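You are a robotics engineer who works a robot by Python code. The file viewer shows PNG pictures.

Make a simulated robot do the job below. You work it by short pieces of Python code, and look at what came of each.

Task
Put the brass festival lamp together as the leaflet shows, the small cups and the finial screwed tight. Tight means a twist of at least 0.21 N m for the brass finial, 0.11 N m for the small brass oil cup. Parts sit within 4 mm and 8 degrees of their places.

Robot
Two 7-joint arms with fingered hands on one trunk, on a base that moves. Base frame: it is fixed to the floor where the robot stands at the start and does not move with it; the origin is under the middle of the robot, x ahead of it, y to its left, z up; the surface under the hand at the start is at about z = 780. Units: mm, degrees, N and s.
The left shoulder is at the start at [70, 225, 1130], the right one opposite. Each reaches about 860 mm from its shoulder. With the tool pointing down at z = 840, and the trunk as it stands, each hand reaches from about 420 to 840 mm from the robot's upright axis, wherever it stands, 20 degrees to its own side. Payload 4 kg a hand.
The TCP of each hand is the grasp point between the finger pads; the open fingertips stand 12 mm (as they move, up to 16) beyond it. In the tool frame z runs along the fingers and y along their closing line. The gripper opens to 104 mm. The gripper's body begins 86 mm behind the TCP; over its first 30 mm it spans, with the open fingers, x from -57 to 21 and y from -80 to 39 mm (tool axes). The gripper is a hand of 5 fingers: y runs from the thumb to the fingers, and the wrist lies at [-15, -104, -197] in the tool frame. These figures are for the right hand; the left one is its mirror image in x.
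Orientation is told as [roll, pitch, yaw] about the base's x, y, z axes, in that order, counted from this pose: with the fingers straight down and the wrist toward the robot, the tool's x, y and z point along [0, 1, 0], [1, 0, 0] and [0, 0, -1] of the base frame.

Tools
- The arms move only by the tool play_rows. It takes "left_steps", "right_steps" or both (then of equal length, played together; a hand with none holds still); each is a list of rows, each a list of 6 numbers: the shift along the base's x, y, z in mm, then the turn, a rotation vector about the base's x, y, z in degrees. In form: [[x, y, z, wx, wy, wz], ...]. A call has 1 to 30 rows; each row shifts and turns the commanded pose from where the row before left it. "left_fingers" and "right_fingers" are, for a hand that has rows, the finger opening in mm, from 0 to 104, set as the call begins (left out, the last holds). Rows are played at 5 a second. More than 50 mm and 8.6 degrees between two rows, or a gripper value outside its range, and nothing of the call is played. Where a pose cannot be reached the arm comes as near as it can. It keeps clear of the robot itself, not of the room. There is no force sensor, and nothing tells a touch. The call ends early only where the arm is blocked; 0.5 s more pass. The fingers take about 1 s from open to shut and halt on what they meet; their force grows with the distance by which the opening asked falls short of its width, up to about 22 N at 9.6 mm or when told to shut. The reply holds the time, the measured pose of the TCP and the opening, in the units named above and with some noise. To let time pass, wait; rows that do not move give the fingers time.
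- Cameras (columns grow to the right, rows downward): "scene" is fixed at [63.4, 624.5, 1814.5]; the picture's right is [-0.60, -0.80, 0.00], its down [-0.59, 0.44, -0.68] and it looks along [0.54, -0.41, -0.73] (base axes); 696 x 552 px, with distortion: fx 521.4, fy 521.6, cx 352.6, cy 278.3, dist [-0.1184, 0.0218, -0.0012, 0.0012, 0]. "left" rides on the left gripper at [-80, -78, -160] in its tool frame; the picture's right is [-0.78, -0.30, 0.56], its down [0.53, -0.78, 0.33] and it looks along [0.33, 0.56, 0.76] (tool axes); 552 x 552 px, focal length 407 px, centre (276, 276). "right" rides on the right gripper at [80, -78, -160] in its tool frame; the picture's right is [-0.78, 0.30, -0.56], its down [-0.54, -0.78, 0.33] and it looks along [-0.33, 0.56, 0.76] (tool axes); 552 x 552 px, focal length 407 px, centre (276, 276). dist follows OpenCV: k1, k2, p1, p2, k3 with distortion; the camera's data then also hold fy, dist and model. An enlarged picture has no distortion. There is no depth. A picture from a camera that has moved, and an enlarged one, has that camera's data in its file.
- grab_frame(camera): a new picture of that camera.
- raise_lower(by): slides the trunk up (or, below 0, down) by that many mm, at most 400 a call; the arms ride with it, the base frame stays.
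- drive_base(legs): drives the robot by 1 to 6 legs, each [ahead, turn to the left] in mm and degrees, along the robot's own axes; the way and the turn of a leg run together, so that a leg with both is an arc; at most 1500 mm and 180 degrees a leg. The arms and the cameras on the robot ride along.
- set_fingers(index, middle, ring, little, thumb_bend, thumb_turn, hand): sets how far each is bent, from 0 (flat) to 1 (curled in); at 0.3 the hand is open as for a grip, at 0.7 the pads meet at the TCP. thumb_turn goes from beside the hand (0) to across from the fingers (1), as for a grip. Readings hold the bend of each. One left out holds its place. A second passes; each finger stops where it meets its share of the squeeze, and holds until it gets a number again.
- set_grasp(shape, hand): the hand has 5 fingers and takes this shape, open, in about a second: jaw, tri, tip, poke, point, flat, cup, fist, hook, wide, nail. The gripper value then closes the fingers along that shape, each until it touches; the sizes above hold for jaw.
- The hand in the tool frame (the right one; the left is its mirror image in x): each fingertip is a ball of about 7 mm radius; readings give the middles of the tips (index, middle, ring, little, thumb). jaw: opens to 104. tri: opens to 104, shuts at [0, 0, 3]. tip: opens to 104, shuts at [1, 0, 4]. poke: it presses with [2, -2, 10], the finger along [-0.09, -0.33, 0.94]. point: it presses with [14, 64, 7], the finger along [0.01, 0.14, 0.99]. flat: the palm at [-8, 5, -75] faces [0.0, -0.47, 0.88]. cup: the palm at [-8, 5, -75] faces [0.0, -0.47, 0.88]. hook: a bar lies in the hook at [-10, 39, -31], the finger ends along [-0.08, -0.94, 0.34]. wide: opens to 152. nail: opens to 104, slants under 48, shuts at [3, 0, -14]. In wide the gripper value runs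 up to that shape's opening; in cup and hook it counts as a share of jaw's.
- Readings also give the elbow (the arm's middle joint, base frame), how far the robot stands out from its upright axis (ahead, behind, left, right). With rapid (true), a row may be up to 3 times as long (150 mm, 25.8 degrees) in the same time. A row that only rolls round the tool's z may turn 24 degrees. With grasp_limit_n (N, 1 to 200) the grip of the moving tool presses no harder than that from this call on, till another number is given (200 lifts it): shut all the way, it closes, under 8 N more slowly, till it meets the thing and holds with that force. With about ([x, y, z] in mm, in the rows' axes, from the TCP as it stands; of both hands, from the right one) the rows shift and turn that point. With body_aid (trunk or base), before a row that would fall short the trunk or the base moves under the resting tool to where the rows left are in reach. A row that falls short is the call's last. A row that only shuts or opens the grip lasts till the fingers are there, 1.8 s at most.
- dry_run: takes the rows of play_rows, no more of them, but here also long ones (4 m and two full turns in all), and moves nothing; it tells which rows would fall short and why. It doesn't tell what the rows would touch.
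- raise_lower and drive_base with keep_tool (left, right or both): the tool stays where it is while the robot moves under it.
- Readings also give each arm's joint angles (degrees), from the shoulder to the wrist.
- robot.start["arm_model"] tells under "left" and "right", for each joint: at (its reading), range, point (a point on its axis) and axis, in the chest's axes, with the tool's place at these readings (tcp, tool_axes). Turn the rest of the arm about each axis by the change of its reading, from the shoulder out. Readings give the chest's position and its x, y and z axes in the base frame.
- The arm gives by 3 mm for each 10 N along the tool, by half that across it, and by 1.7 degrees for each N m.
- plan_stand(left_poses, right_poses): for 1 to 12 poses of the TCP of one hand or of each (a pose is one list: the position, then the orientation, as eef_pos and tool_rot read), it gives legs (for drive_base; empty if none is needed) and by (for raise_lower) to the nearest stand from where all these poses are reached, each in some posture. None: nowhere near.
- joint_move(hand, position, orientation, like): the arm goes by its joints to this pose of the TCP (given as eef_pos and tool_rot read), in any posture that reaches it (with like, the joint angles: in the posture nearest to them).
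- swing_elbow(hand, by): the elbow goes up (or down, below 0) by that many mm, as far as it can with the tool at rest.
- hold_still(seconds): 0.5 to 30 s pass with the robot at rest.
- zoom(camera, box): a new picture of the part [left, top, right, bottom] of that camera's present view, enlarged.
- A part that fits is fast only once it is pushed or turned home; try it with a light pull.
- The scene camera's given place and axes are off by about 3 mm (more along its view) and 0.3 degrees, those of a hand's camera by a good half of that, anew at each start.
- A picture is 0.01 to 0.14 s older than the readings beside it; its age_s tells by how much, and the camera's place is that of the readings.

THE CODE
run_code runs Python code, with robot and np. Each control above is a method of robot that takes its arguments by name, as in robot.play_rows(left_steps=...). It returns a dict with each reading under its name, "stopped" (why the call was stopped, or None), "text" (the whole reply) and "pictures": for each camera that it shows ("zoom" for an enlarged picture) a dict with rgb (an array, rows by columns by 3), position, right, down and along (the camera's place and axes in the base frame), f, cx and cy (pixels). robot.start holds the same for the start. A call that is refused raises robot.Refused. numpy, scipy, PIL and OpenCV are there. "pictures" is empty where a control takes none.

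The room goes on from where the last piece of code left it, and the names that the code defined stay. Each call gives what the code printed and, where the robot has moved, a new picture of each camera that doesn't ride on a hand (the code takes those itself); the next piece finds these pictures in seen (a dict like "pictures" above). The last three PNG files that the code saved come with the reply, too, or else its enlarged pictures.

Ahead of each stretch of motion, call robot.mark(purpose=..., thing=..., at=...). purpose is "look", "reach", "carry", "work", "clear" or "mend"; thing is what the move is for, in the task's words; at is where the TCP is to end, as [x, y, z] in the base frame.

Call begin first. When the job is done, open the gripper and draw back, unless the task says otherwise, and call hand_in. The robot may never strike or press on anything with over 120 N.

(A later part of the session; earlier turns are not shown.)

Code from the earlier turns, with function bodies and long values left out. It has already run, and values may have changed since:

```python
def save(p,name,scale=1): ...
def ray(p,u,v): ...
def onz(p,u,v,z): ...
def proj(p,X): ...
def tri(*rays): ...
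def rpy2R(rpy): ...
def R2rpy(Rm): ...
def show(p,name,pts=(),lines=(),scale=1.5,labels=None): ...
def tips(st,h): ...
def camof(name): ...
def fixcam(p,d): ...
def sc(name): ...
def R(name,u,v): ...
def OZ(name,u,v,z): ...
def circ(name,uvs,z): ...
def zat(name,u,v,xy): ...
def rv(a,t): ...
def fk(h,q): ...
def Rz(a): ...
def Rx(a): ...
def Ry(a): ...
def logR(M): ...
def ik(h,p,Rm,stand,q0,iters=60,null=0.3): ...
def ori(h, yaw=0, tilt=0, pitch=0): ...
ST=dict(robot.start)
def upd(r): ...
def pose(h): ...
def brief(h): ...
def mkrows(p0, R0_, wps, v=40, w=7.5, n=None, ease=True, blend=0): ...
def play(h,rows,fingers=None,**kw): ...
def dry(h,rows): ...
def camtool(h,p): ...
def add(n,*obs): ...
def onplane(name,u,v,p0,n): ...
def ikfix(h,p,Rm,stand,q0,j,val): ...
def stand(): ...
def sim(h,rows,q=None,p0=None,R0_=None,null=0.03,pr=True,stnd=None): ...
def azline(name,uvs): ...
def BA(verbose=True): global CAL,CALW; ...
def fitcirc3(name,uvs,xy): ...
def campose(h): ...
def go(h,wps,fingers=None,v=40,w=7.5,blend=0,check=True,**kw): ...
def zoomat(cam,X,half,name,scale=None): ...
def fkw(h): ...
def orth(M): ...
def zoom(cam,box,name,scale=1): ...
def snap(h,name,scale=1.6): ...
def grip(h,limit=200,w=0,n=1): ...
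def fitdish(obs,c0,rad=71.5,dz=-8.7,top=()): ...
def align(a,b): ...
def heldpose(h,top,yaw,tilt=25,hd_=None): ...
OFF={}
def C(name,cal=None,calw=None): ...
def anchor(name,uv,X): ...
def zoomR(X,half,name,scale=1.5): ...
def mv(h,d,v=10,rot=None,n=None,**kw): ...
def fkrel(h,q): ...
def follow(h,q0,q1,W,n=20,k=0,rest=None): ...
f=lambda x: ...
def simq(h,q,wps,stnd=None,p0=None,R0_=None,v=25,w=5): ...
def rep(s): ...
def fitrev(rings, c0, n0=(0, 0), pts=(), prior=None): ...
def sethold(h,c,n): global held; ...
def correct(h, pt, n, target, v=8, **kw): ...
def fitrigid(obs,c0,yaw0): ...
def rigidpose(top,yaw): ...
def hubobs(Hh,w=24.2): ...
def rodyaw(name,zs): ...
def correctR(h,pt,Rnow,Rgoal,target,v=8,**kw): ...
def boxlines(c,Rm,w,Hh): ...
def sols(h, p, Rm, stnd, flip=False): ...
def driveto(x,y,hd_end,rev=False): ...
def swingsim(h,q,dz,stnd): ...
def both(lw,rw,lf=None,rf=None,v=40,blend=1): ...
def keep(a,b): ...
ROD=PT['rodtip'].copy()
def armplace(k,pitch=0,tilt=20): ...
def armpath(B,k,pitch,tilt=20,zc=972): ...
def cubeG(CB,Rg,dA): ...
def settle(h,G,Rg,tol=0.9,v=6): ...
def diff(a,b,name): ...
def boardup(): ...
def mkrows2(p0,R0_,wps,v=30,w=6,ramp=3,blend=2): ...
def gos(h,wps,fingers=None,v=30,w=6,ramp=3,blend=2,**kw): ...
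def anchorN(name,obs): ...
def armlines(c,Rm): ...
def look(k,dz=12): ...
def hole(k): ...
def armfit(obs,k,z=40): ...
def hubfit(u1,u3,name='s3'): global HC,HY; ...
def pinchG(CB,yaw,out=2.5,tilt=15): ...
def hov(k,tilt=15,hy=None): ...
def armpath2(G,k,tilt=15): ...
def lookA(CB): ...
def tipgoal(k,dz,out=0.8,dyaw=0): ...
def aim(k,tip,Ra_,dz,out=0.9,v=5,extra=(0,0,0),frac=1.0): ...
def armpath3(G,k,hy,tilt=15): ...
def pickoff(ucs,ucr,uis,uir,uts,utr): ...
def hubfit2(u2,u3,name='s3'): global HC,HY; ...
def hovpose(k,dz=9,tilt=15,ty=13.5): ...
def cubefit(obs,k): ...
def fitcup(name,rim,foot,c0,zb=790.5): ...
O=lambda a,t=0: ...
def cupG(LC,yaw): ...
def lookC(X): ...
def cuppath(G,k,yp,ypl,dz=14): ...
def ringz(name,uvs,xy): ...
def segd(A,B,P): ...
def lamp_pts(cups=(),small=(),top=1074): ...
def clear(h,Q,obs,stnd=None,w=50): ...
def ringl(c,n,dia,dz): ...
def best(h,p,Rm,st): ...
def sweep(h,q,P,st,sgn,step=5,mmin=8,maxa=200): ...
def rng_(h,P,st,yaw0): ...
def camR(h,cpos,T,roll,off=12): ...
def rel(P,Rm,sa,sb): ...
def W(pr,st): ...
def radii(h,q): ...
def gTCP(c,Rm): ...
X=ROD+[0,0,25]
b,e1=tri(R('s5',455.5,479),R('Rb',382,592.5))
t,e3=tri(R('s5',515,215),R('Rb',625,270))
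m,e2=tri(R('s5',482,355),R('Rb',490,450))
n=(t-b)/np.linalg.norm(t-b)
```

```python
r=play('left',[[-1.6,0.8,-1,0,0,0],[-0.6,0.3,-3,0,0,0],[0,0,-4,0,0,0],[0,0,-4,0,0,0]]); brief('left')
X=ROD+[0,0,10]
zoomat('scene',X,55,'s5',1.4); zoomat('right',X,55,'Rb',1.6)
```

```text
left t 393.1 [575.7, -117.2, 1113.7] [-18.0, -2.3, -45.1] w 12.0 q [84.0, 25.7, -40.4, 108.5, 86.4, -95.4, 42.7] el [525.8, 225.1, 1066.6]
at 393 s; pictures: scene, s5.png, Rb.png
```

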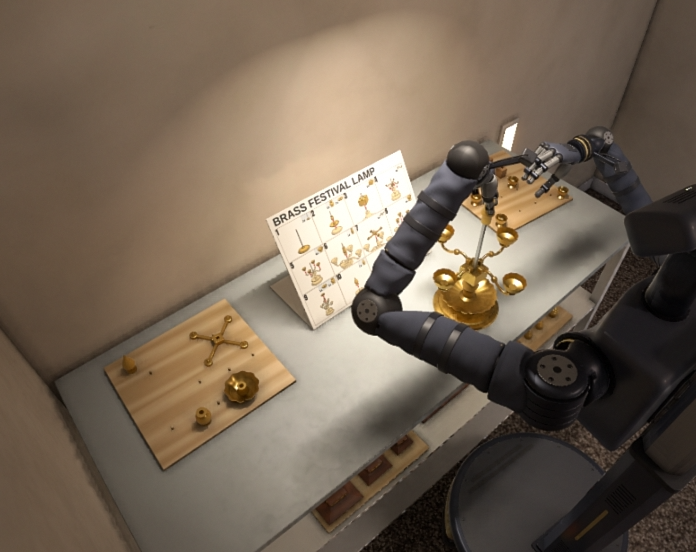

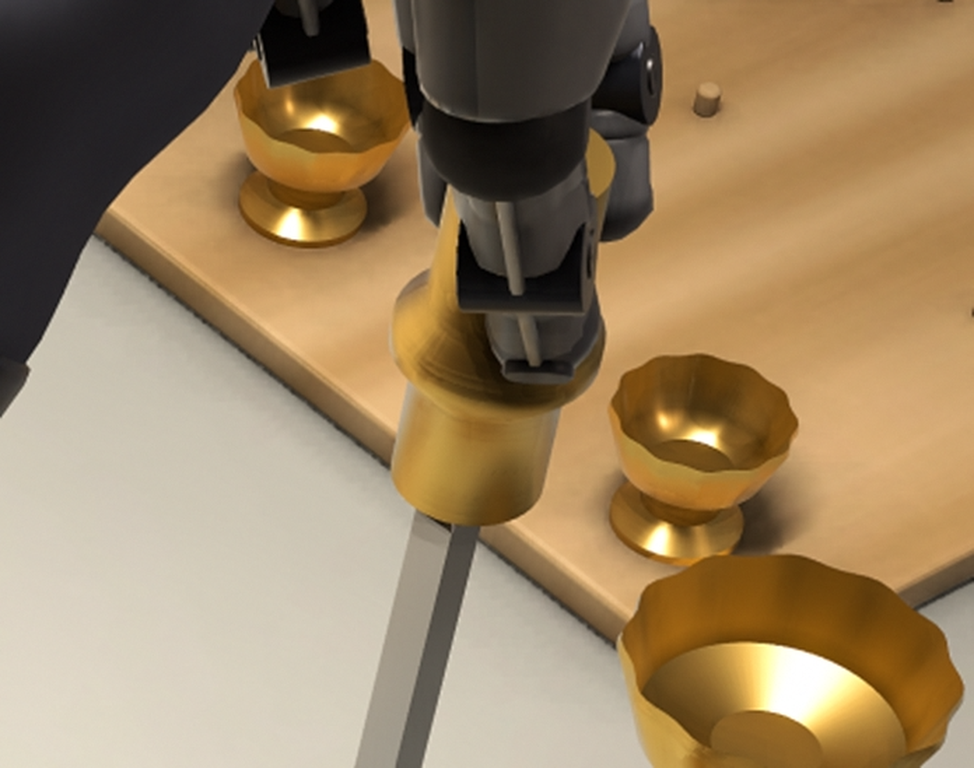

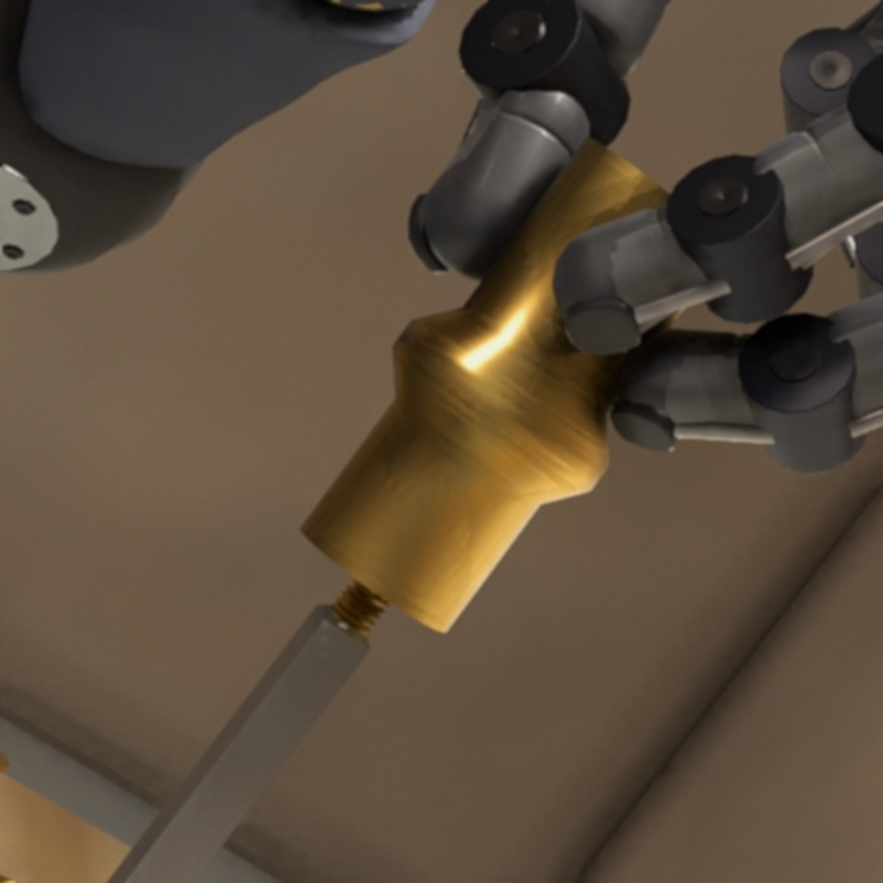

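```python
r=play('left',[[0.3,1.0,-1.5,0,0,0],[0.1,0.2,-3,0,0,0],[0,0,-4,0,0,0],[0,0,-4,0,0,0]]); brief('left')
zoomat('scene',X,55,'s5',1.2); zoomat('right',X,55,'Rb',1.4)
```

```text
left t 394.1 [574.7, -114.2, 1100.5] [-18.0, -2.4, -45.2] w 12.0 q [82.1, 26.5, -40.6, 110.1, 85.7, -94.4, 42.5] el [525.7, 232.4, 1056.6]
at 394 s; pictures: scene, s5.png, Rb.png
```

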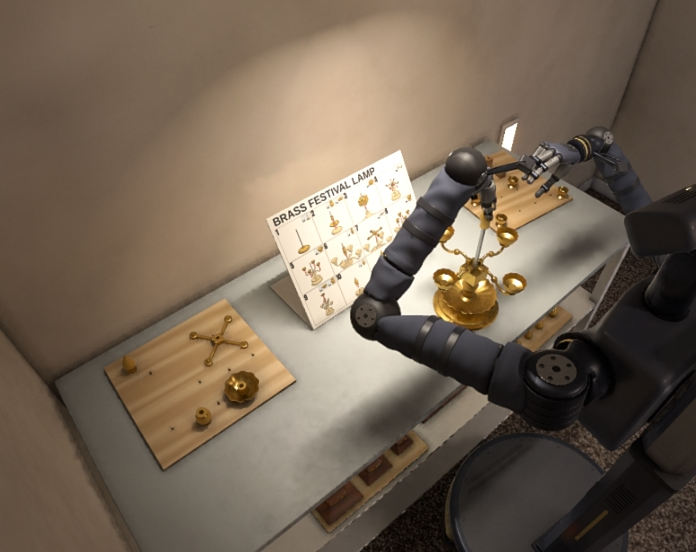

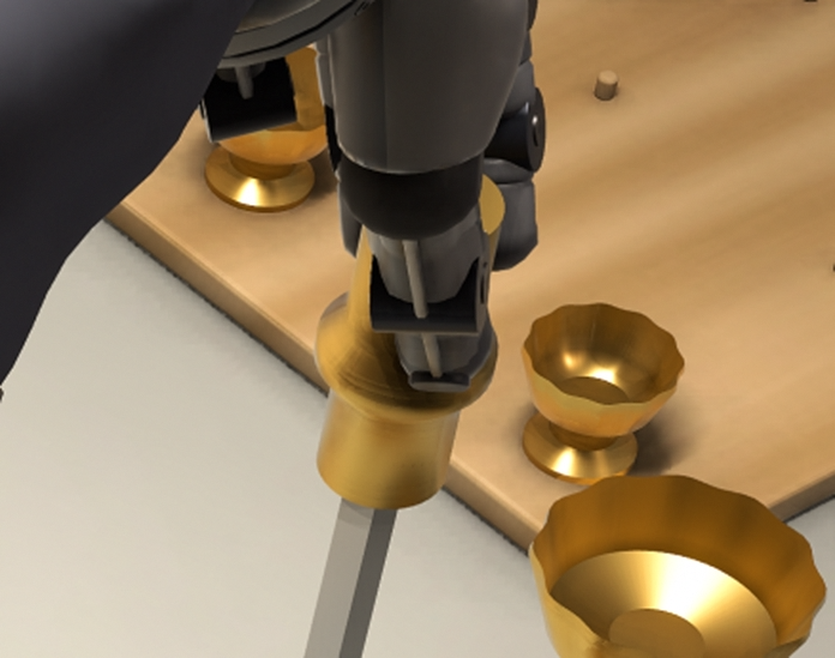

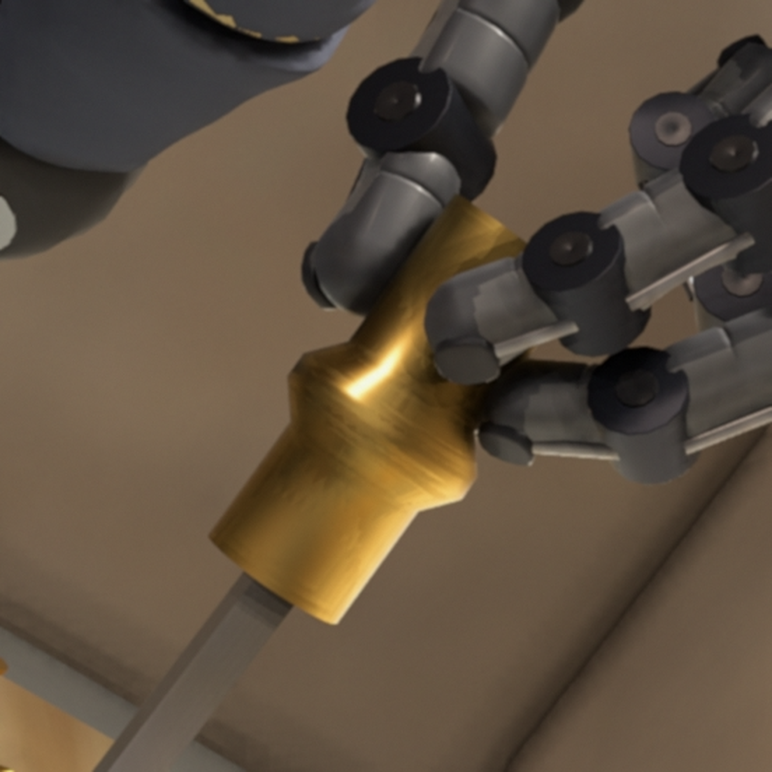

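```python
ax=np.array([0.707,-0.707,0])*-1
rows=[[0,0,-6,0,0,0]]+[[0,0,-12,0,0,0]]*3+[[0,0,-12,*(ax*0.9)]]*5+[[0,0,-8,0,0,0],[0,0,-4,0,0,0]]
print(dry('left',rows)); r=play('left',rows,about=[-0.6,-0.6,-2.8]); brief('left')
X=np.r_[ROD[:2],950]
zoomat('scene',X,55,'s5',1.2); zoomat('right',np.r_[ROD[:2],1010],110,'Rb',1.6); zoomat('left',np.r_[ROD[:2],1000],80,'Lb',1.5)
```

```text
every row is in reach
left t 396.6 [574.9, -116.6, 987.8] [-22.6, -2.5, -45.0] w 13.7 q [64.2, 32.3, -43.1, 118.1, 78.3, -83.3, 38.9] el [490.2, 263.6, 970.7]
at 397 s; pictures: scene, s5.png, Rb.png, Lb.png
```

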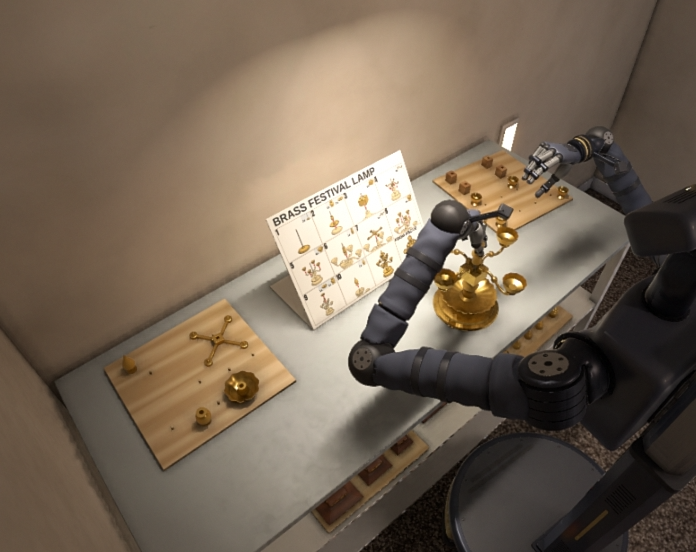

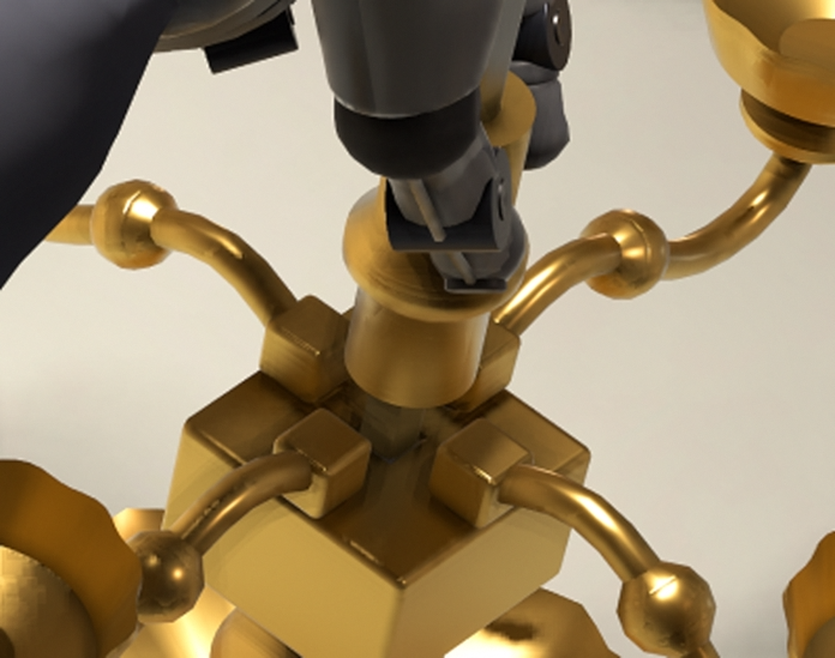

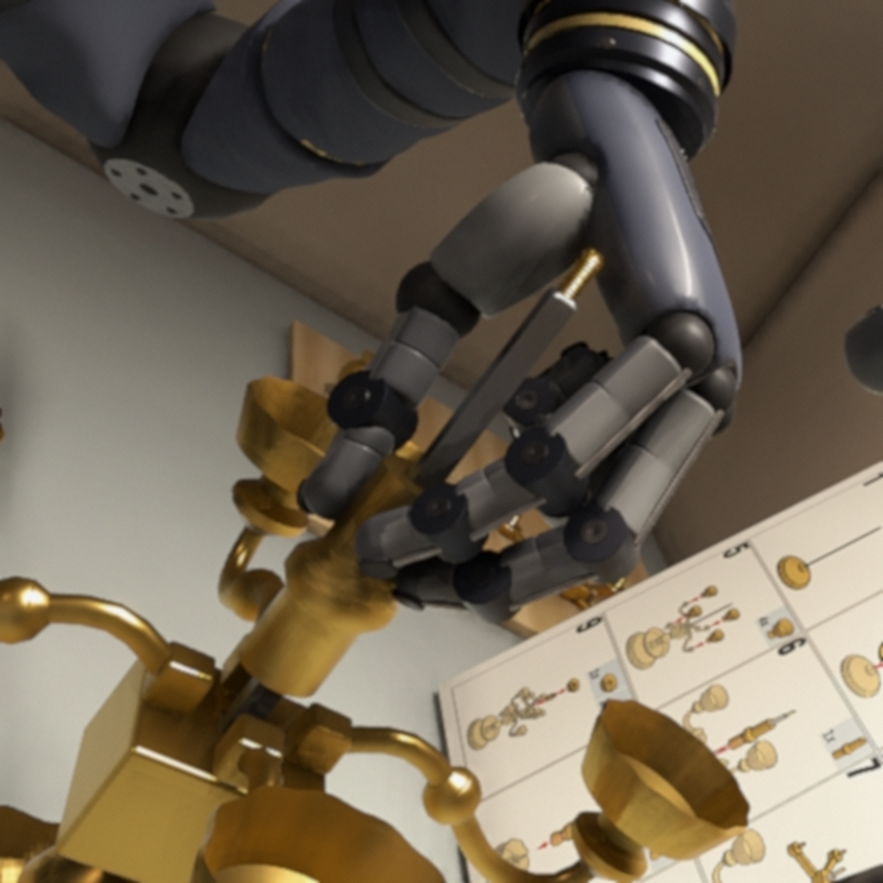

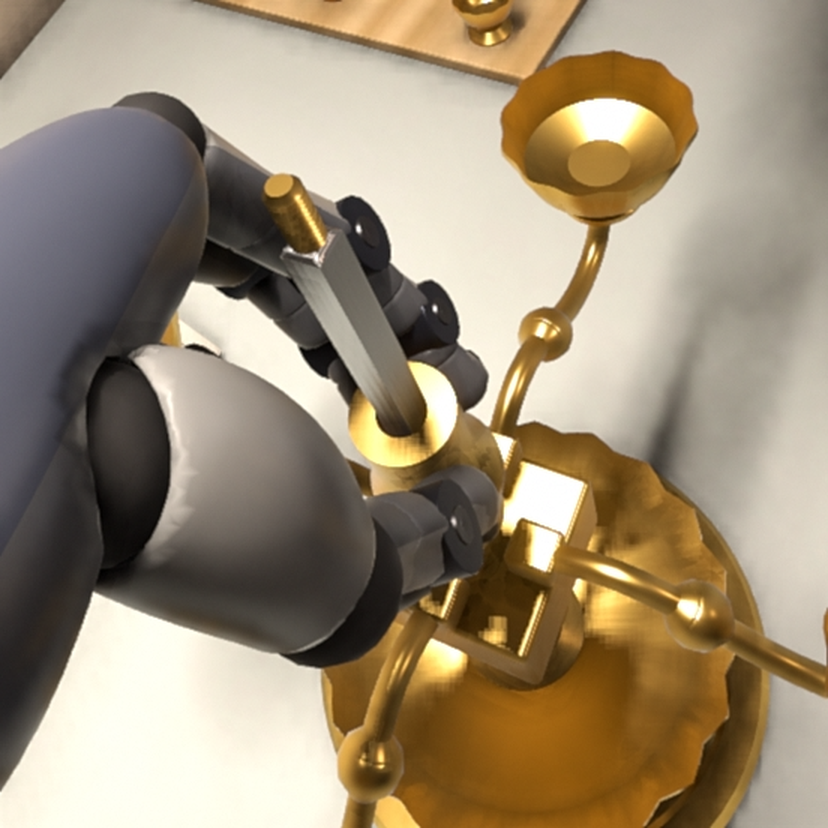

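```python
r=play('left',[[0,0,-4,0,0,0],[0,0,-4,0,0,0],[0,0,-4,0,0,0]]); brief('left')
X=np.r_[ROD[:2],940]
zoomat('scene',X,45,'s5',1.2); zoomat('right',X,45,'Rb',1.4)
```

```text
left t 397.6 [574.3, -117.8, 974.7] [-22.6, -2.5, -45.0] w 12.8 q [62.5, 33.0, -43.6, 118.8, 77.2, -82.1, 38.3] el [487.6, 267.1, 962.1]
at 398 s; pictures: scene, s5.png, Rb.png
```

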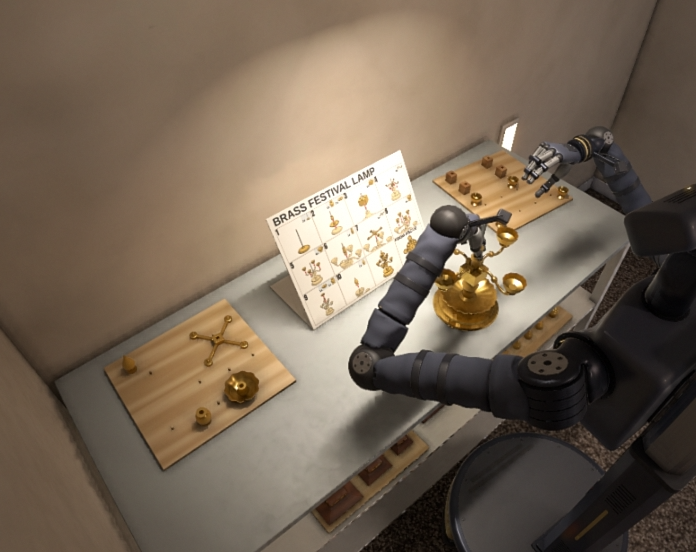

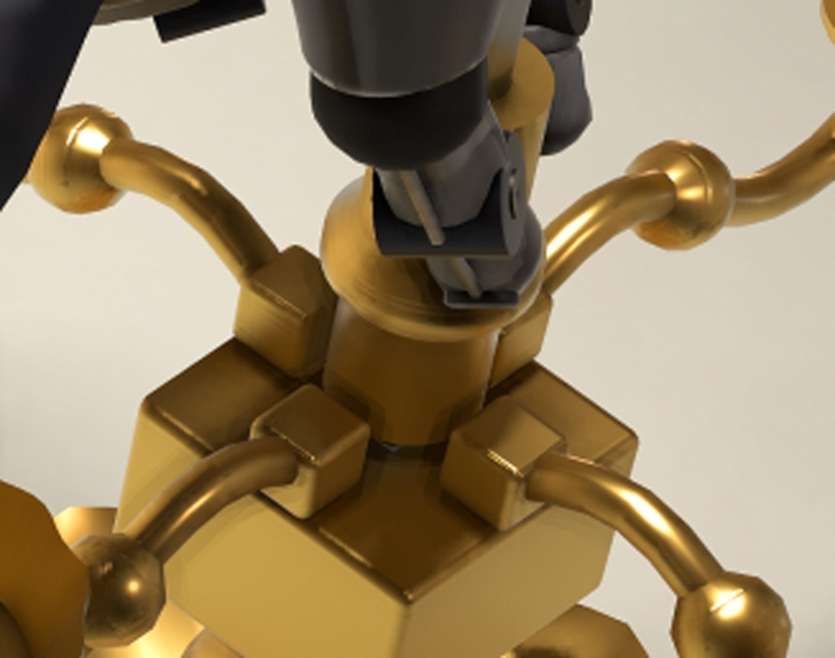

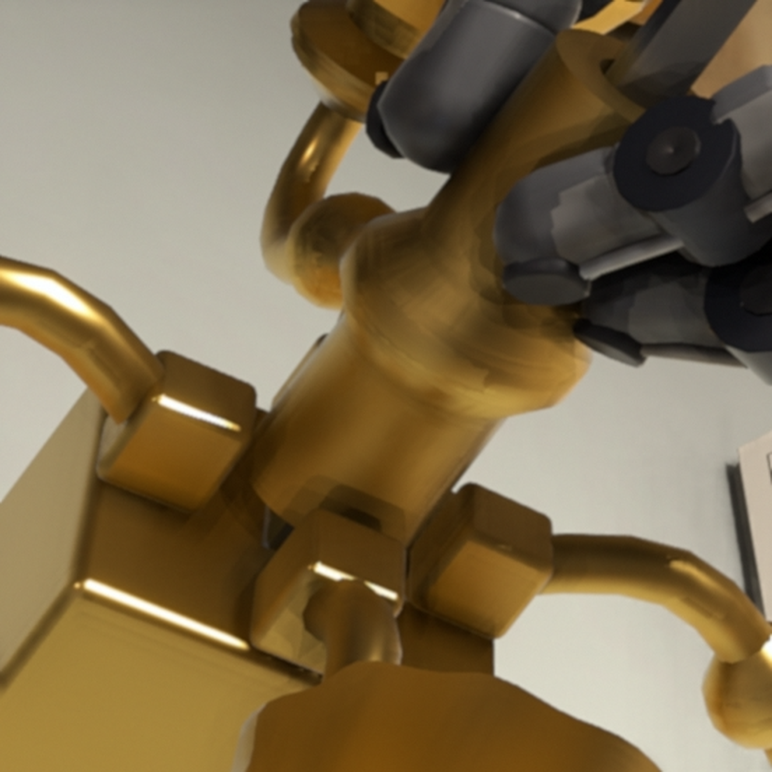

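```python
r=play('left',[[0,0,-2.5,0,0,0],[0,0,-2.2,0,0,0]]); brief('left')
zoomat('scene',X,45,'s5',1.0)
P,Rm=pose('left'); RC=ori('left',86.3,25)
GC=np.array([853.2,446.5,797.5])-RC@np.array([-1,0,4.]); print(GC)
w=[(P+[16,16,14],Rm),(P+[48,48,62],Rm),([660,90,1050],ori('left',-12,25)),([735,290,975],ori('left',42,25)),(GC+[-20,-20,70],ori('left',78,25)),(GC+[0,0,30],RC)]
s=simq('left',ST['left_joint angles'],w+[(GC,RC)]); print(rep(s),clear('left',s['Q'][1:],lamp_pts(cups=[0,1,2,3]),w=50))
rows=mkrows2(P,Rm,w,38,7.5,3,2); print(len(rows),dry('left',rows))
```

```text
left t 398.2 [574.2, -116.4, 970.4] [-22.6, -2.5, -45.0] w 13.0 q [61.9, 33.1, -43.8, 118.9, 76.7, -81.7, 38.1] el [481.7, 268.5, 961.6]
[850.61 446.67 800.7 ]
q [ 56.  46. -40.  53.  20. -71. 100.] margins [101.  56. 103.  25.  77.  27.  72.] err 0 minJ6 71 el_end [437. 330. 962.] ymax 417 zmin 962 {'palm1': (17, 0), 'thumb': (19, 0), 'index': (19, 0), 'mid': (28, 0), 'index2': (30, 0)}
24 every row is in reach
at 398 s; pictures: scene, s5.png
```

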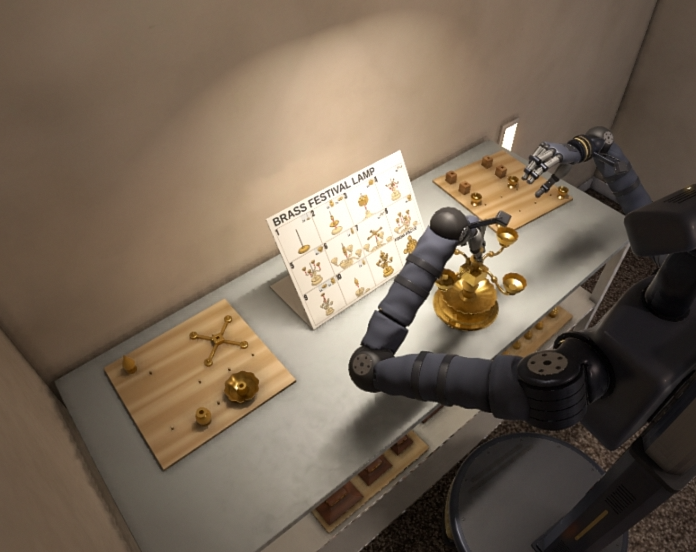

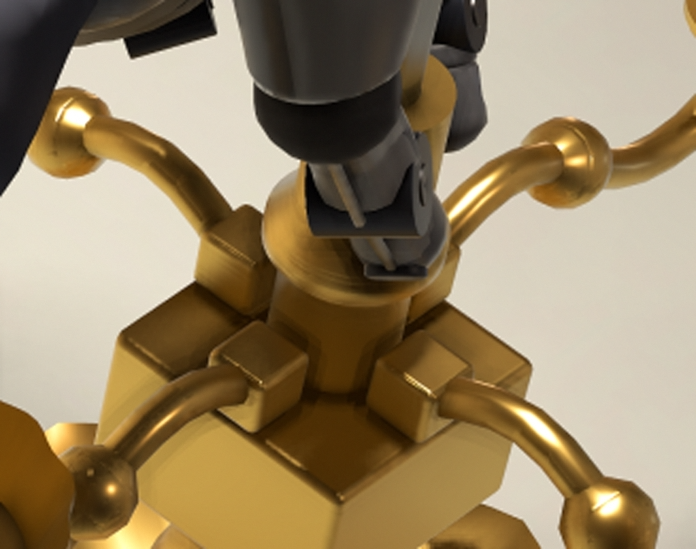

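```python
robot.mark(purpose='clear',thing='sleeve',at=[float(x) for x in P+[48,48,62]])
play('left',[[0]*6],fingers=50)
robot.mark(purpose='reach',thing='cross',at=[float(x) for x in GC])
r=gos('left',w,v=38,w=7.5)
if r and not r['stopped']:
    r=upd(robot.set_grasp(shape='tip',hand='left')); brief('left'); print(ST['left_fingertips'])
    for n_ in('s5','Lb','Rb'): OFF.pop(n_,None)
    XC=np.array([852.6,447.5,800])
    zoomat('scene',np.r_[ROD[:2],985],100,'s4',1.4); zoomat('left',XC,80,'Lb',1.8); zoomat('right',XC+[0,0,10],70,'Rb',1.5)
```

```text
left t 405.2 [849.9, 448.5, 831.5] [-25.0, 0.1, 86.3] w 50.3 q [57.6, 46.6, -38.4, 55.0, 19.8, -74.0, 97.6] el [438.9, 328.8, 973.8]
left t 406.1 [850.1, 446.9, 830.4] [-25.0, 0.1, 86.2] w 98.3 q [57.6, 46.5, -38.4, 54.8, 19.7, -73.9, 97.6] el [438.9, 328.8, 973.8]
[[0.4, 56.8, 2.9], [8.9, -3.3, -44.6], [25.5, -7.1, -55.3], [36.1, -8.5, -61.8], [0.2, -59.0, 1.8]]
at 406 s; pictures: scene, s4.png, Lb.png, Rb.png
```

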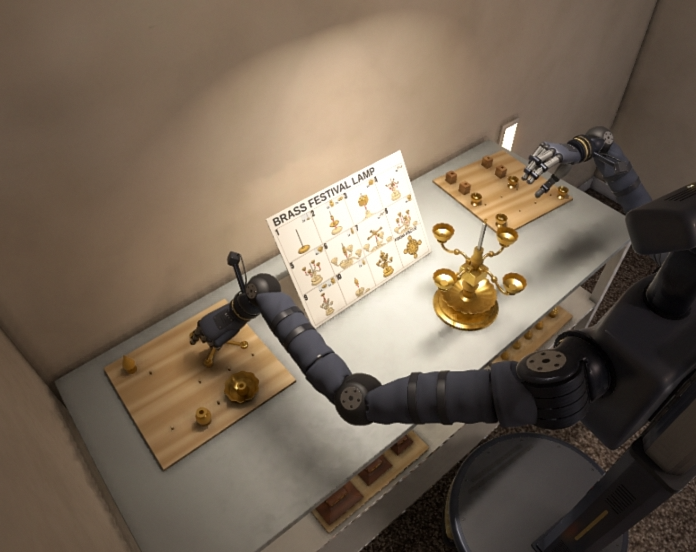

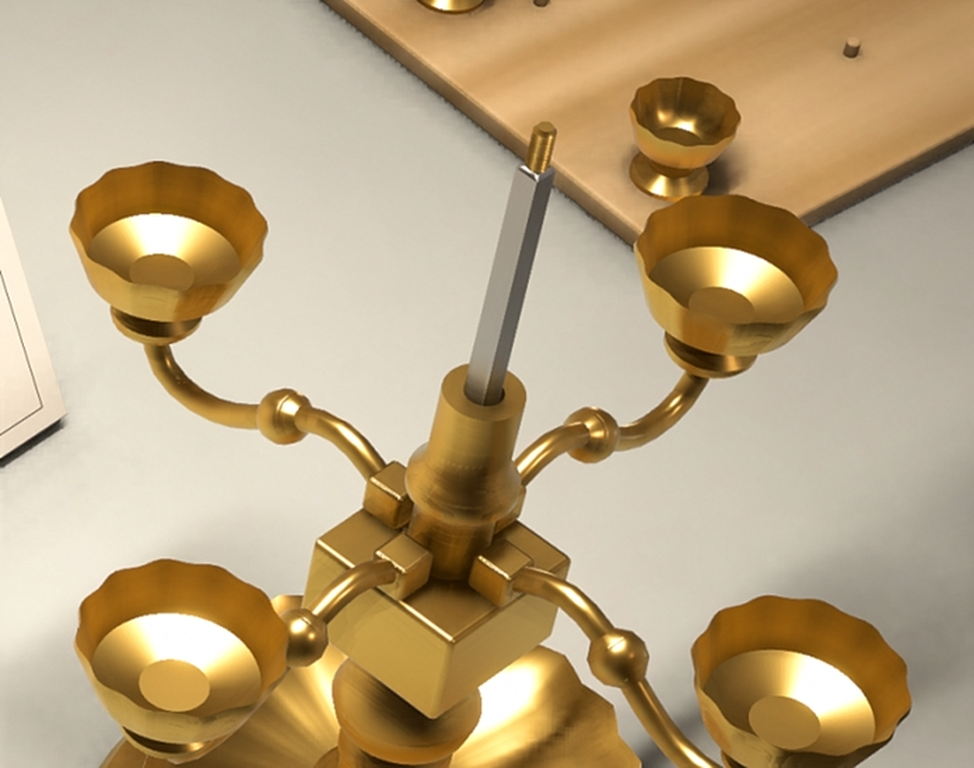

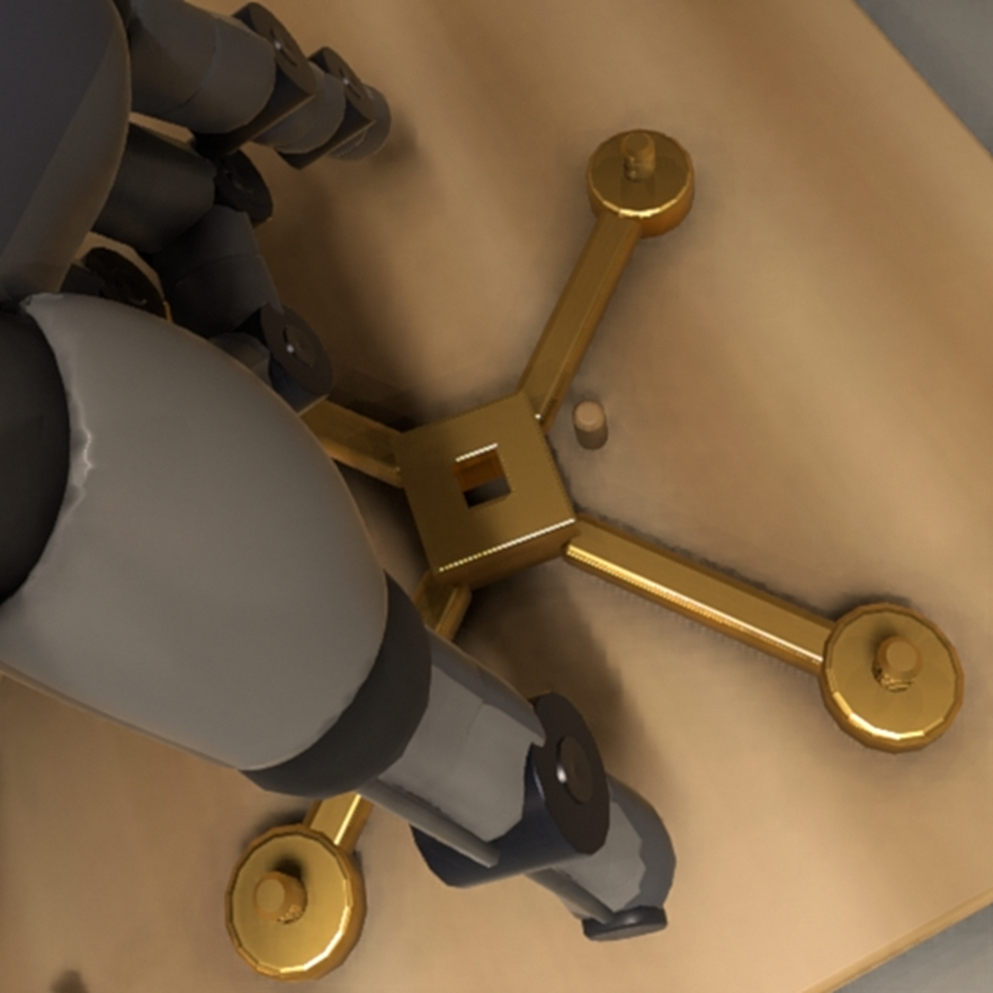

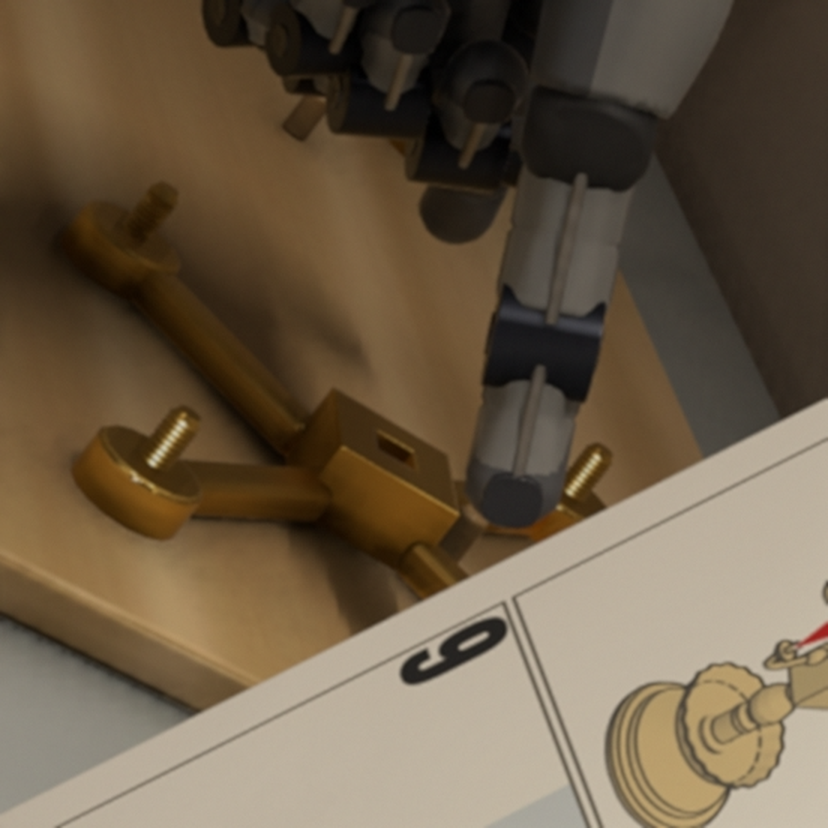

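```python
OFF['s4']=np.array([-0.2,-0.3,0.2]); print('sleeve top',tri(R('s4',484,394),(np.r_[ROD[:2],0],np.array([0,0,1.]))), 'tip',proj(C('s4'),ROD)*1.4)
H,e=tri(R('Lc',484,485),R('Lb',483.5,476)); print(H,e)
st=[tri(R('Lc',*a),R('Lb',*b)) for a,b in (((206,239),(638,148)),((792,222),(900,658)),((829,771),(275,893)))]
for s_ in st: print(s_, np.linalg.norm(s_[0][:2]-H[:2]), np.degrees(np.arctan2(*(s_[0]-H)[1::-1])))
print('peg',tri(R('Lc',453,394),R('Lb',590,416)))
print('hub in Lb',[OZ('Lb',*uv,H[2]) for uv in ((397,433),(524,392),(576,522),(439,573))])
print('hole in Lb',OZ('Lb',483.5,476,H[2]))
anchorN('Rb',[((397,448),H)]); print('thumb',tri(R('Rb',520,478),(tips(ST,'left')[4],np.array([0,0,1.]))),tips(ST,'left')[4])
```

```text
sleeve top (array([ 575.07, -115.47,  982.53]), [0.49, 0.49]) tip [544.75 127.09]
[852.36 446.02 803.57] [0.29, 0.29]
(array([900.77, 488.88, 806.27]), [0.39, 0.39]) 64.6595562557438 41.51592746388501
(array([894.57, 397.15, 807.06]), [0.06, 0.06]) 64.58055420353658 -49.17740790182021
(array([803.38, 402.95, 806.5 ]), [0.44, 0.44]) 65.21880982351385 -138.66587402864454
peg (array([872.48, 450.17, 798.44]), [0.02, 0.02])
hub in Lb [array([842.44, 458.88, 803.57]), array([864.02, 456.47, 803.57]), array([862.6 , 433.64, 803.57]), array([840.3 , 435.12, 803.57])]
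hole in Lb [852.49 446.3  803.57]
Rb off [ 4.8 -1.5  1.2] spread 0.0
thumb (array([847.81, 387.55, 829.64]), [1.13, 1.13]) [846.77 387.99 828.79]
at 406 s; pictures: none, as the robot has not moved
```

```python
GC=np.array([852.4,446.2,799.6])-RC@np.array([-0.5,0,3.3]); print(GC)
robot.mark(purpose='reach',thing='cross',at=[float(x) for x in GC])
P,Rm=pose('left'); d=GC-P
r=play('left',[list(d*f)+[0,0,0] for f in (0.15,0.3,0.3,0.17,0.08)],fingers=40); brief('left'); print(pose('left')[0]-GC, ST['left_fingertips'],tips(ST,'left'))
zoomat('left',XC,50,'Lb',1.6); zoomat('right',XC+[0,0,10],70,'Rb',1.5)
```

```text
[850.56 446.32 802.38]
left t 407.6 [850.4, 447.1, 803.0] [-25.0, 0.1, 86.3] w 38.2 q [55.7, 45.1, -38.4, 52.5, 18.6, -70.7, 99.0] el [437.1, 327.1, 962.2]
[-0.16  0.78  0.62] [[-1.0, 22.8, 2.8], [8.1, -3.9, -48.3], [24.7, -6.8, -56.3], [35.7, -7.4, -62.6], [-1.0, -25.9, 2.5]] [[853.96 469.71 800.85]
 [822.46 445.07 843.36]
 [803.88 443.36 843.6 ]
 [791.24 443.58 844.66]
 [850.69 421.12 801.2 ]]
at 408 s; pictures: scene, Lb.png, Rb.png
```

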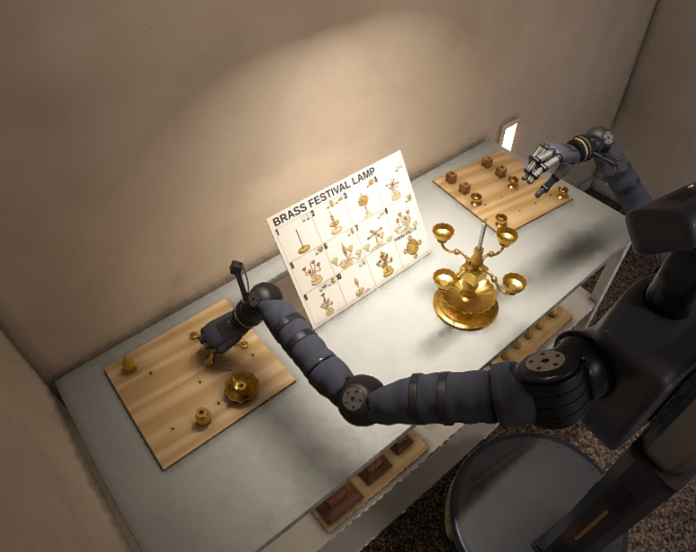

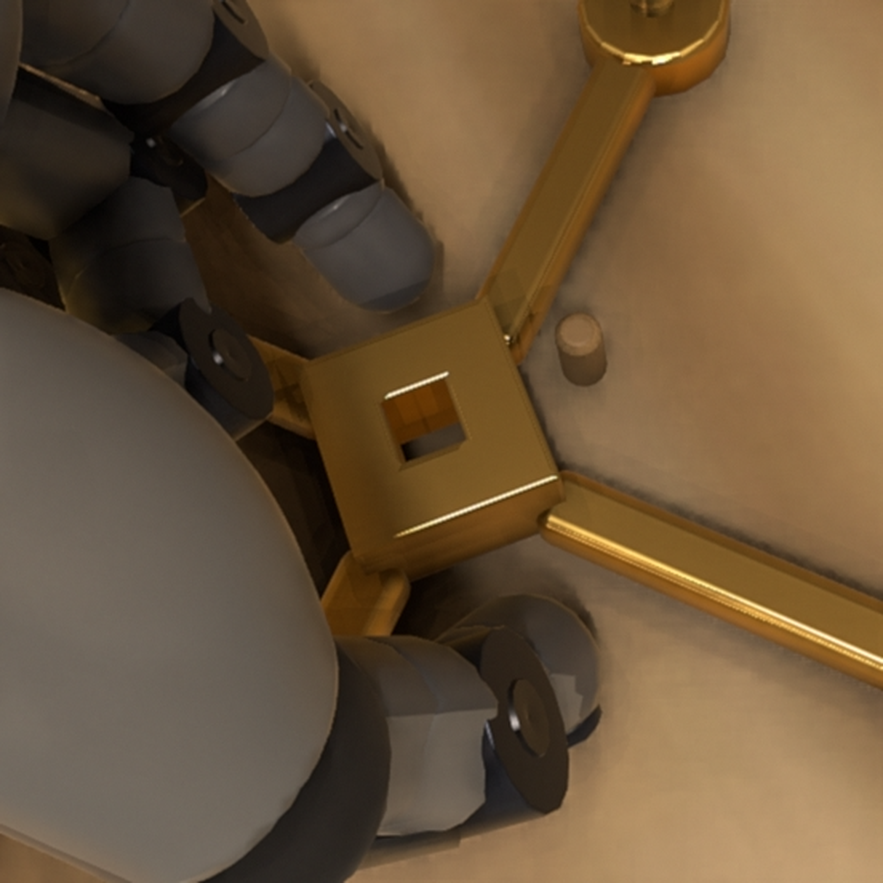

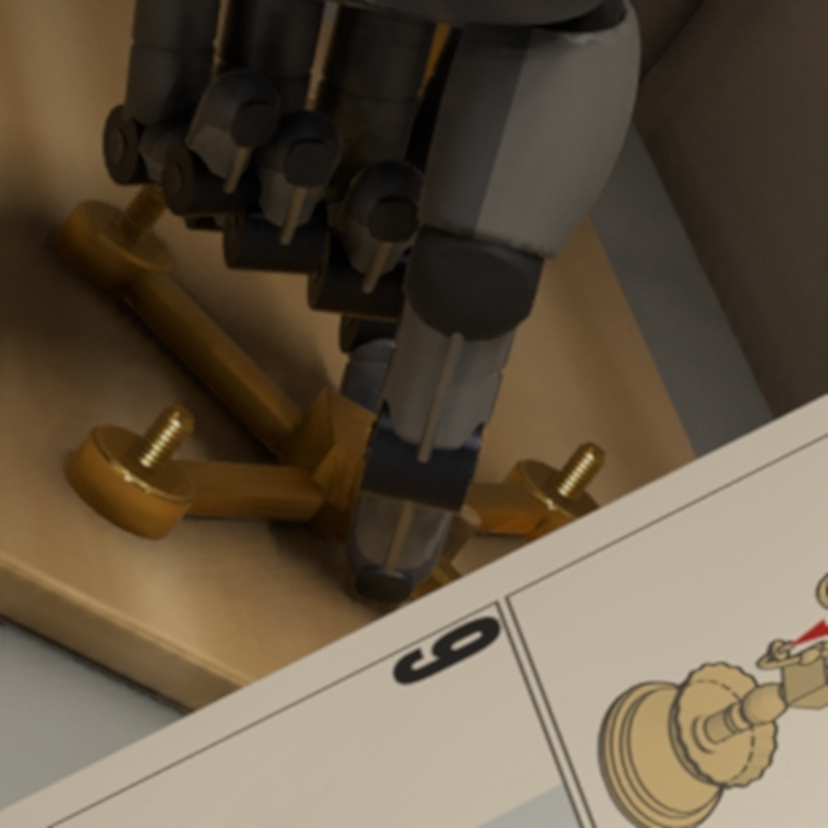

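```python
H2,e=tri(R('Lc',484,485),R('Lb',426,419)); print(H2,e, OZ('Lb',426,419,803.5))
r=play('left',[[0,0,-2.3,0,0,0]]); brief('left'); print(tips(ST,'left')[[0,4]])
grip('left',20); print(tips(ST,'left')[[0,4]])
zoomat('left',XC,80,'Lb',1.8); zoomat('right',XC+[0,0,10],70,'Rb',1.5)
```

```text
[851.31 446.13 805.54] [0.53, 0.53] [851.61 447.51 803.5 ]
left t 408.3 [851.1, 446.5, 802.4] [-25.1, 0.0, 86.3] w 41.4 q [55.6, 45.0, -38.4, 52.2, 18.6, -70.4, 99.0] el [437.1, 327.1, 962.2]
[[854.48 474.04 798.29]
 [850.72 418.37 799.1 ]]
left t 409.0 [852.2, 447.5, 802.3] [-25.1, 0.0, 86.2] w 26.6 q [55.6, 45.0, -38.4, 52.3, 18.6, -70.4, 99.0] el [437.1, 327.1, 962.2]
[[0.1, 19.9, 4.0], [8.3, -3.7, -47.0], [24.9, -6.7, -54.8], [37.8, -8.0, -61.6], [-0.3, -23.9, 3.4]] [0.59, 0.93, 0.95, 0.96, 0.58, 1.0]
[[855.12 467.25 798.64]
 [852.33 423.54 799.35]]
at 409 s; pictures: scene, Lb.png, Rb.png
```

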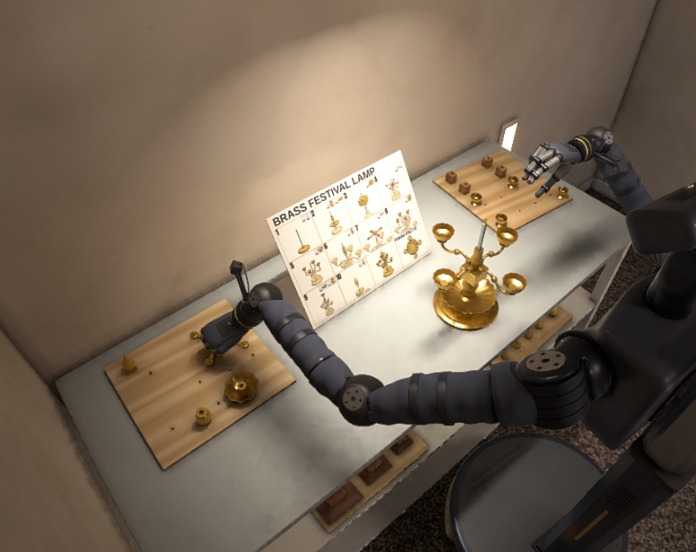

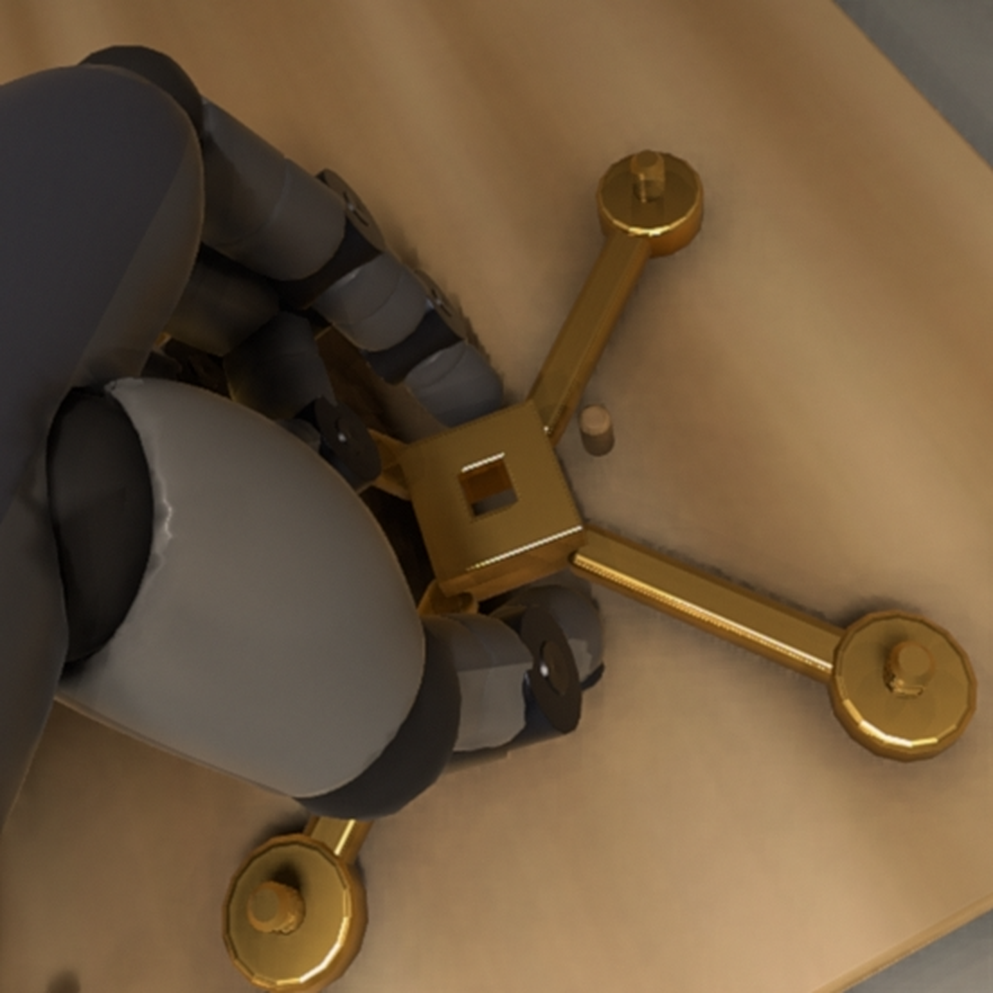

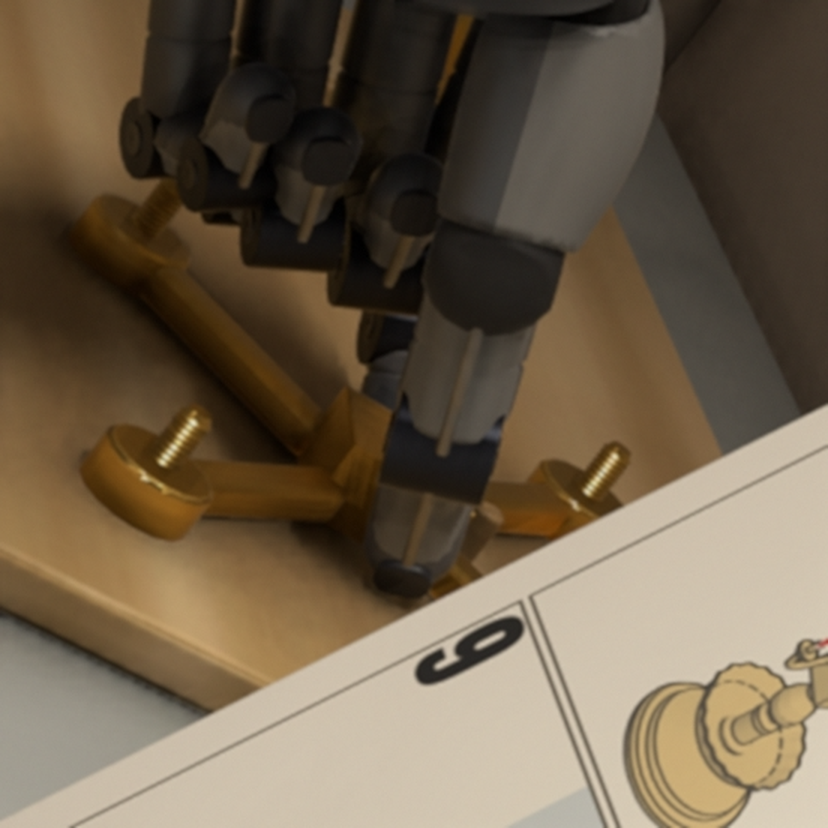

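```python
r=upd(robot.grab_frame(camera='left')); brief('left'); print(ST['left_fingertips'],ST['left_bend']); print(r['text'][:900])
zoomat('left',XC+[0,-8,0],32,'Lb',1.6); zoomat('right',XC+[0,-18,0],35,'Rb',1.4); zoomat('scene',XC,45,'s5',1.3)
```

```text
left t 409.0 [852.2, 447.5, 802.3] [-25.1, 0.0, 86.2] w 26.6 q [55.6, 45.0, -38.4, 52.3, 18.6, -70.4, 99.0] el [437.1, 327.1, 962.2]
[[0.1, 19.9, 4.0], [8.3, -3.7, -47.0], [24.9, -6.7, -54.8], [37.8, -8.0, -61.6], [-0.3, -23.9, 3.4]] [0.59, 0.93, 0.95, 0.96, 0.58, 1.0]
taken
at 409 s; pictures: Lb.png, Rb.png, s5.png
```

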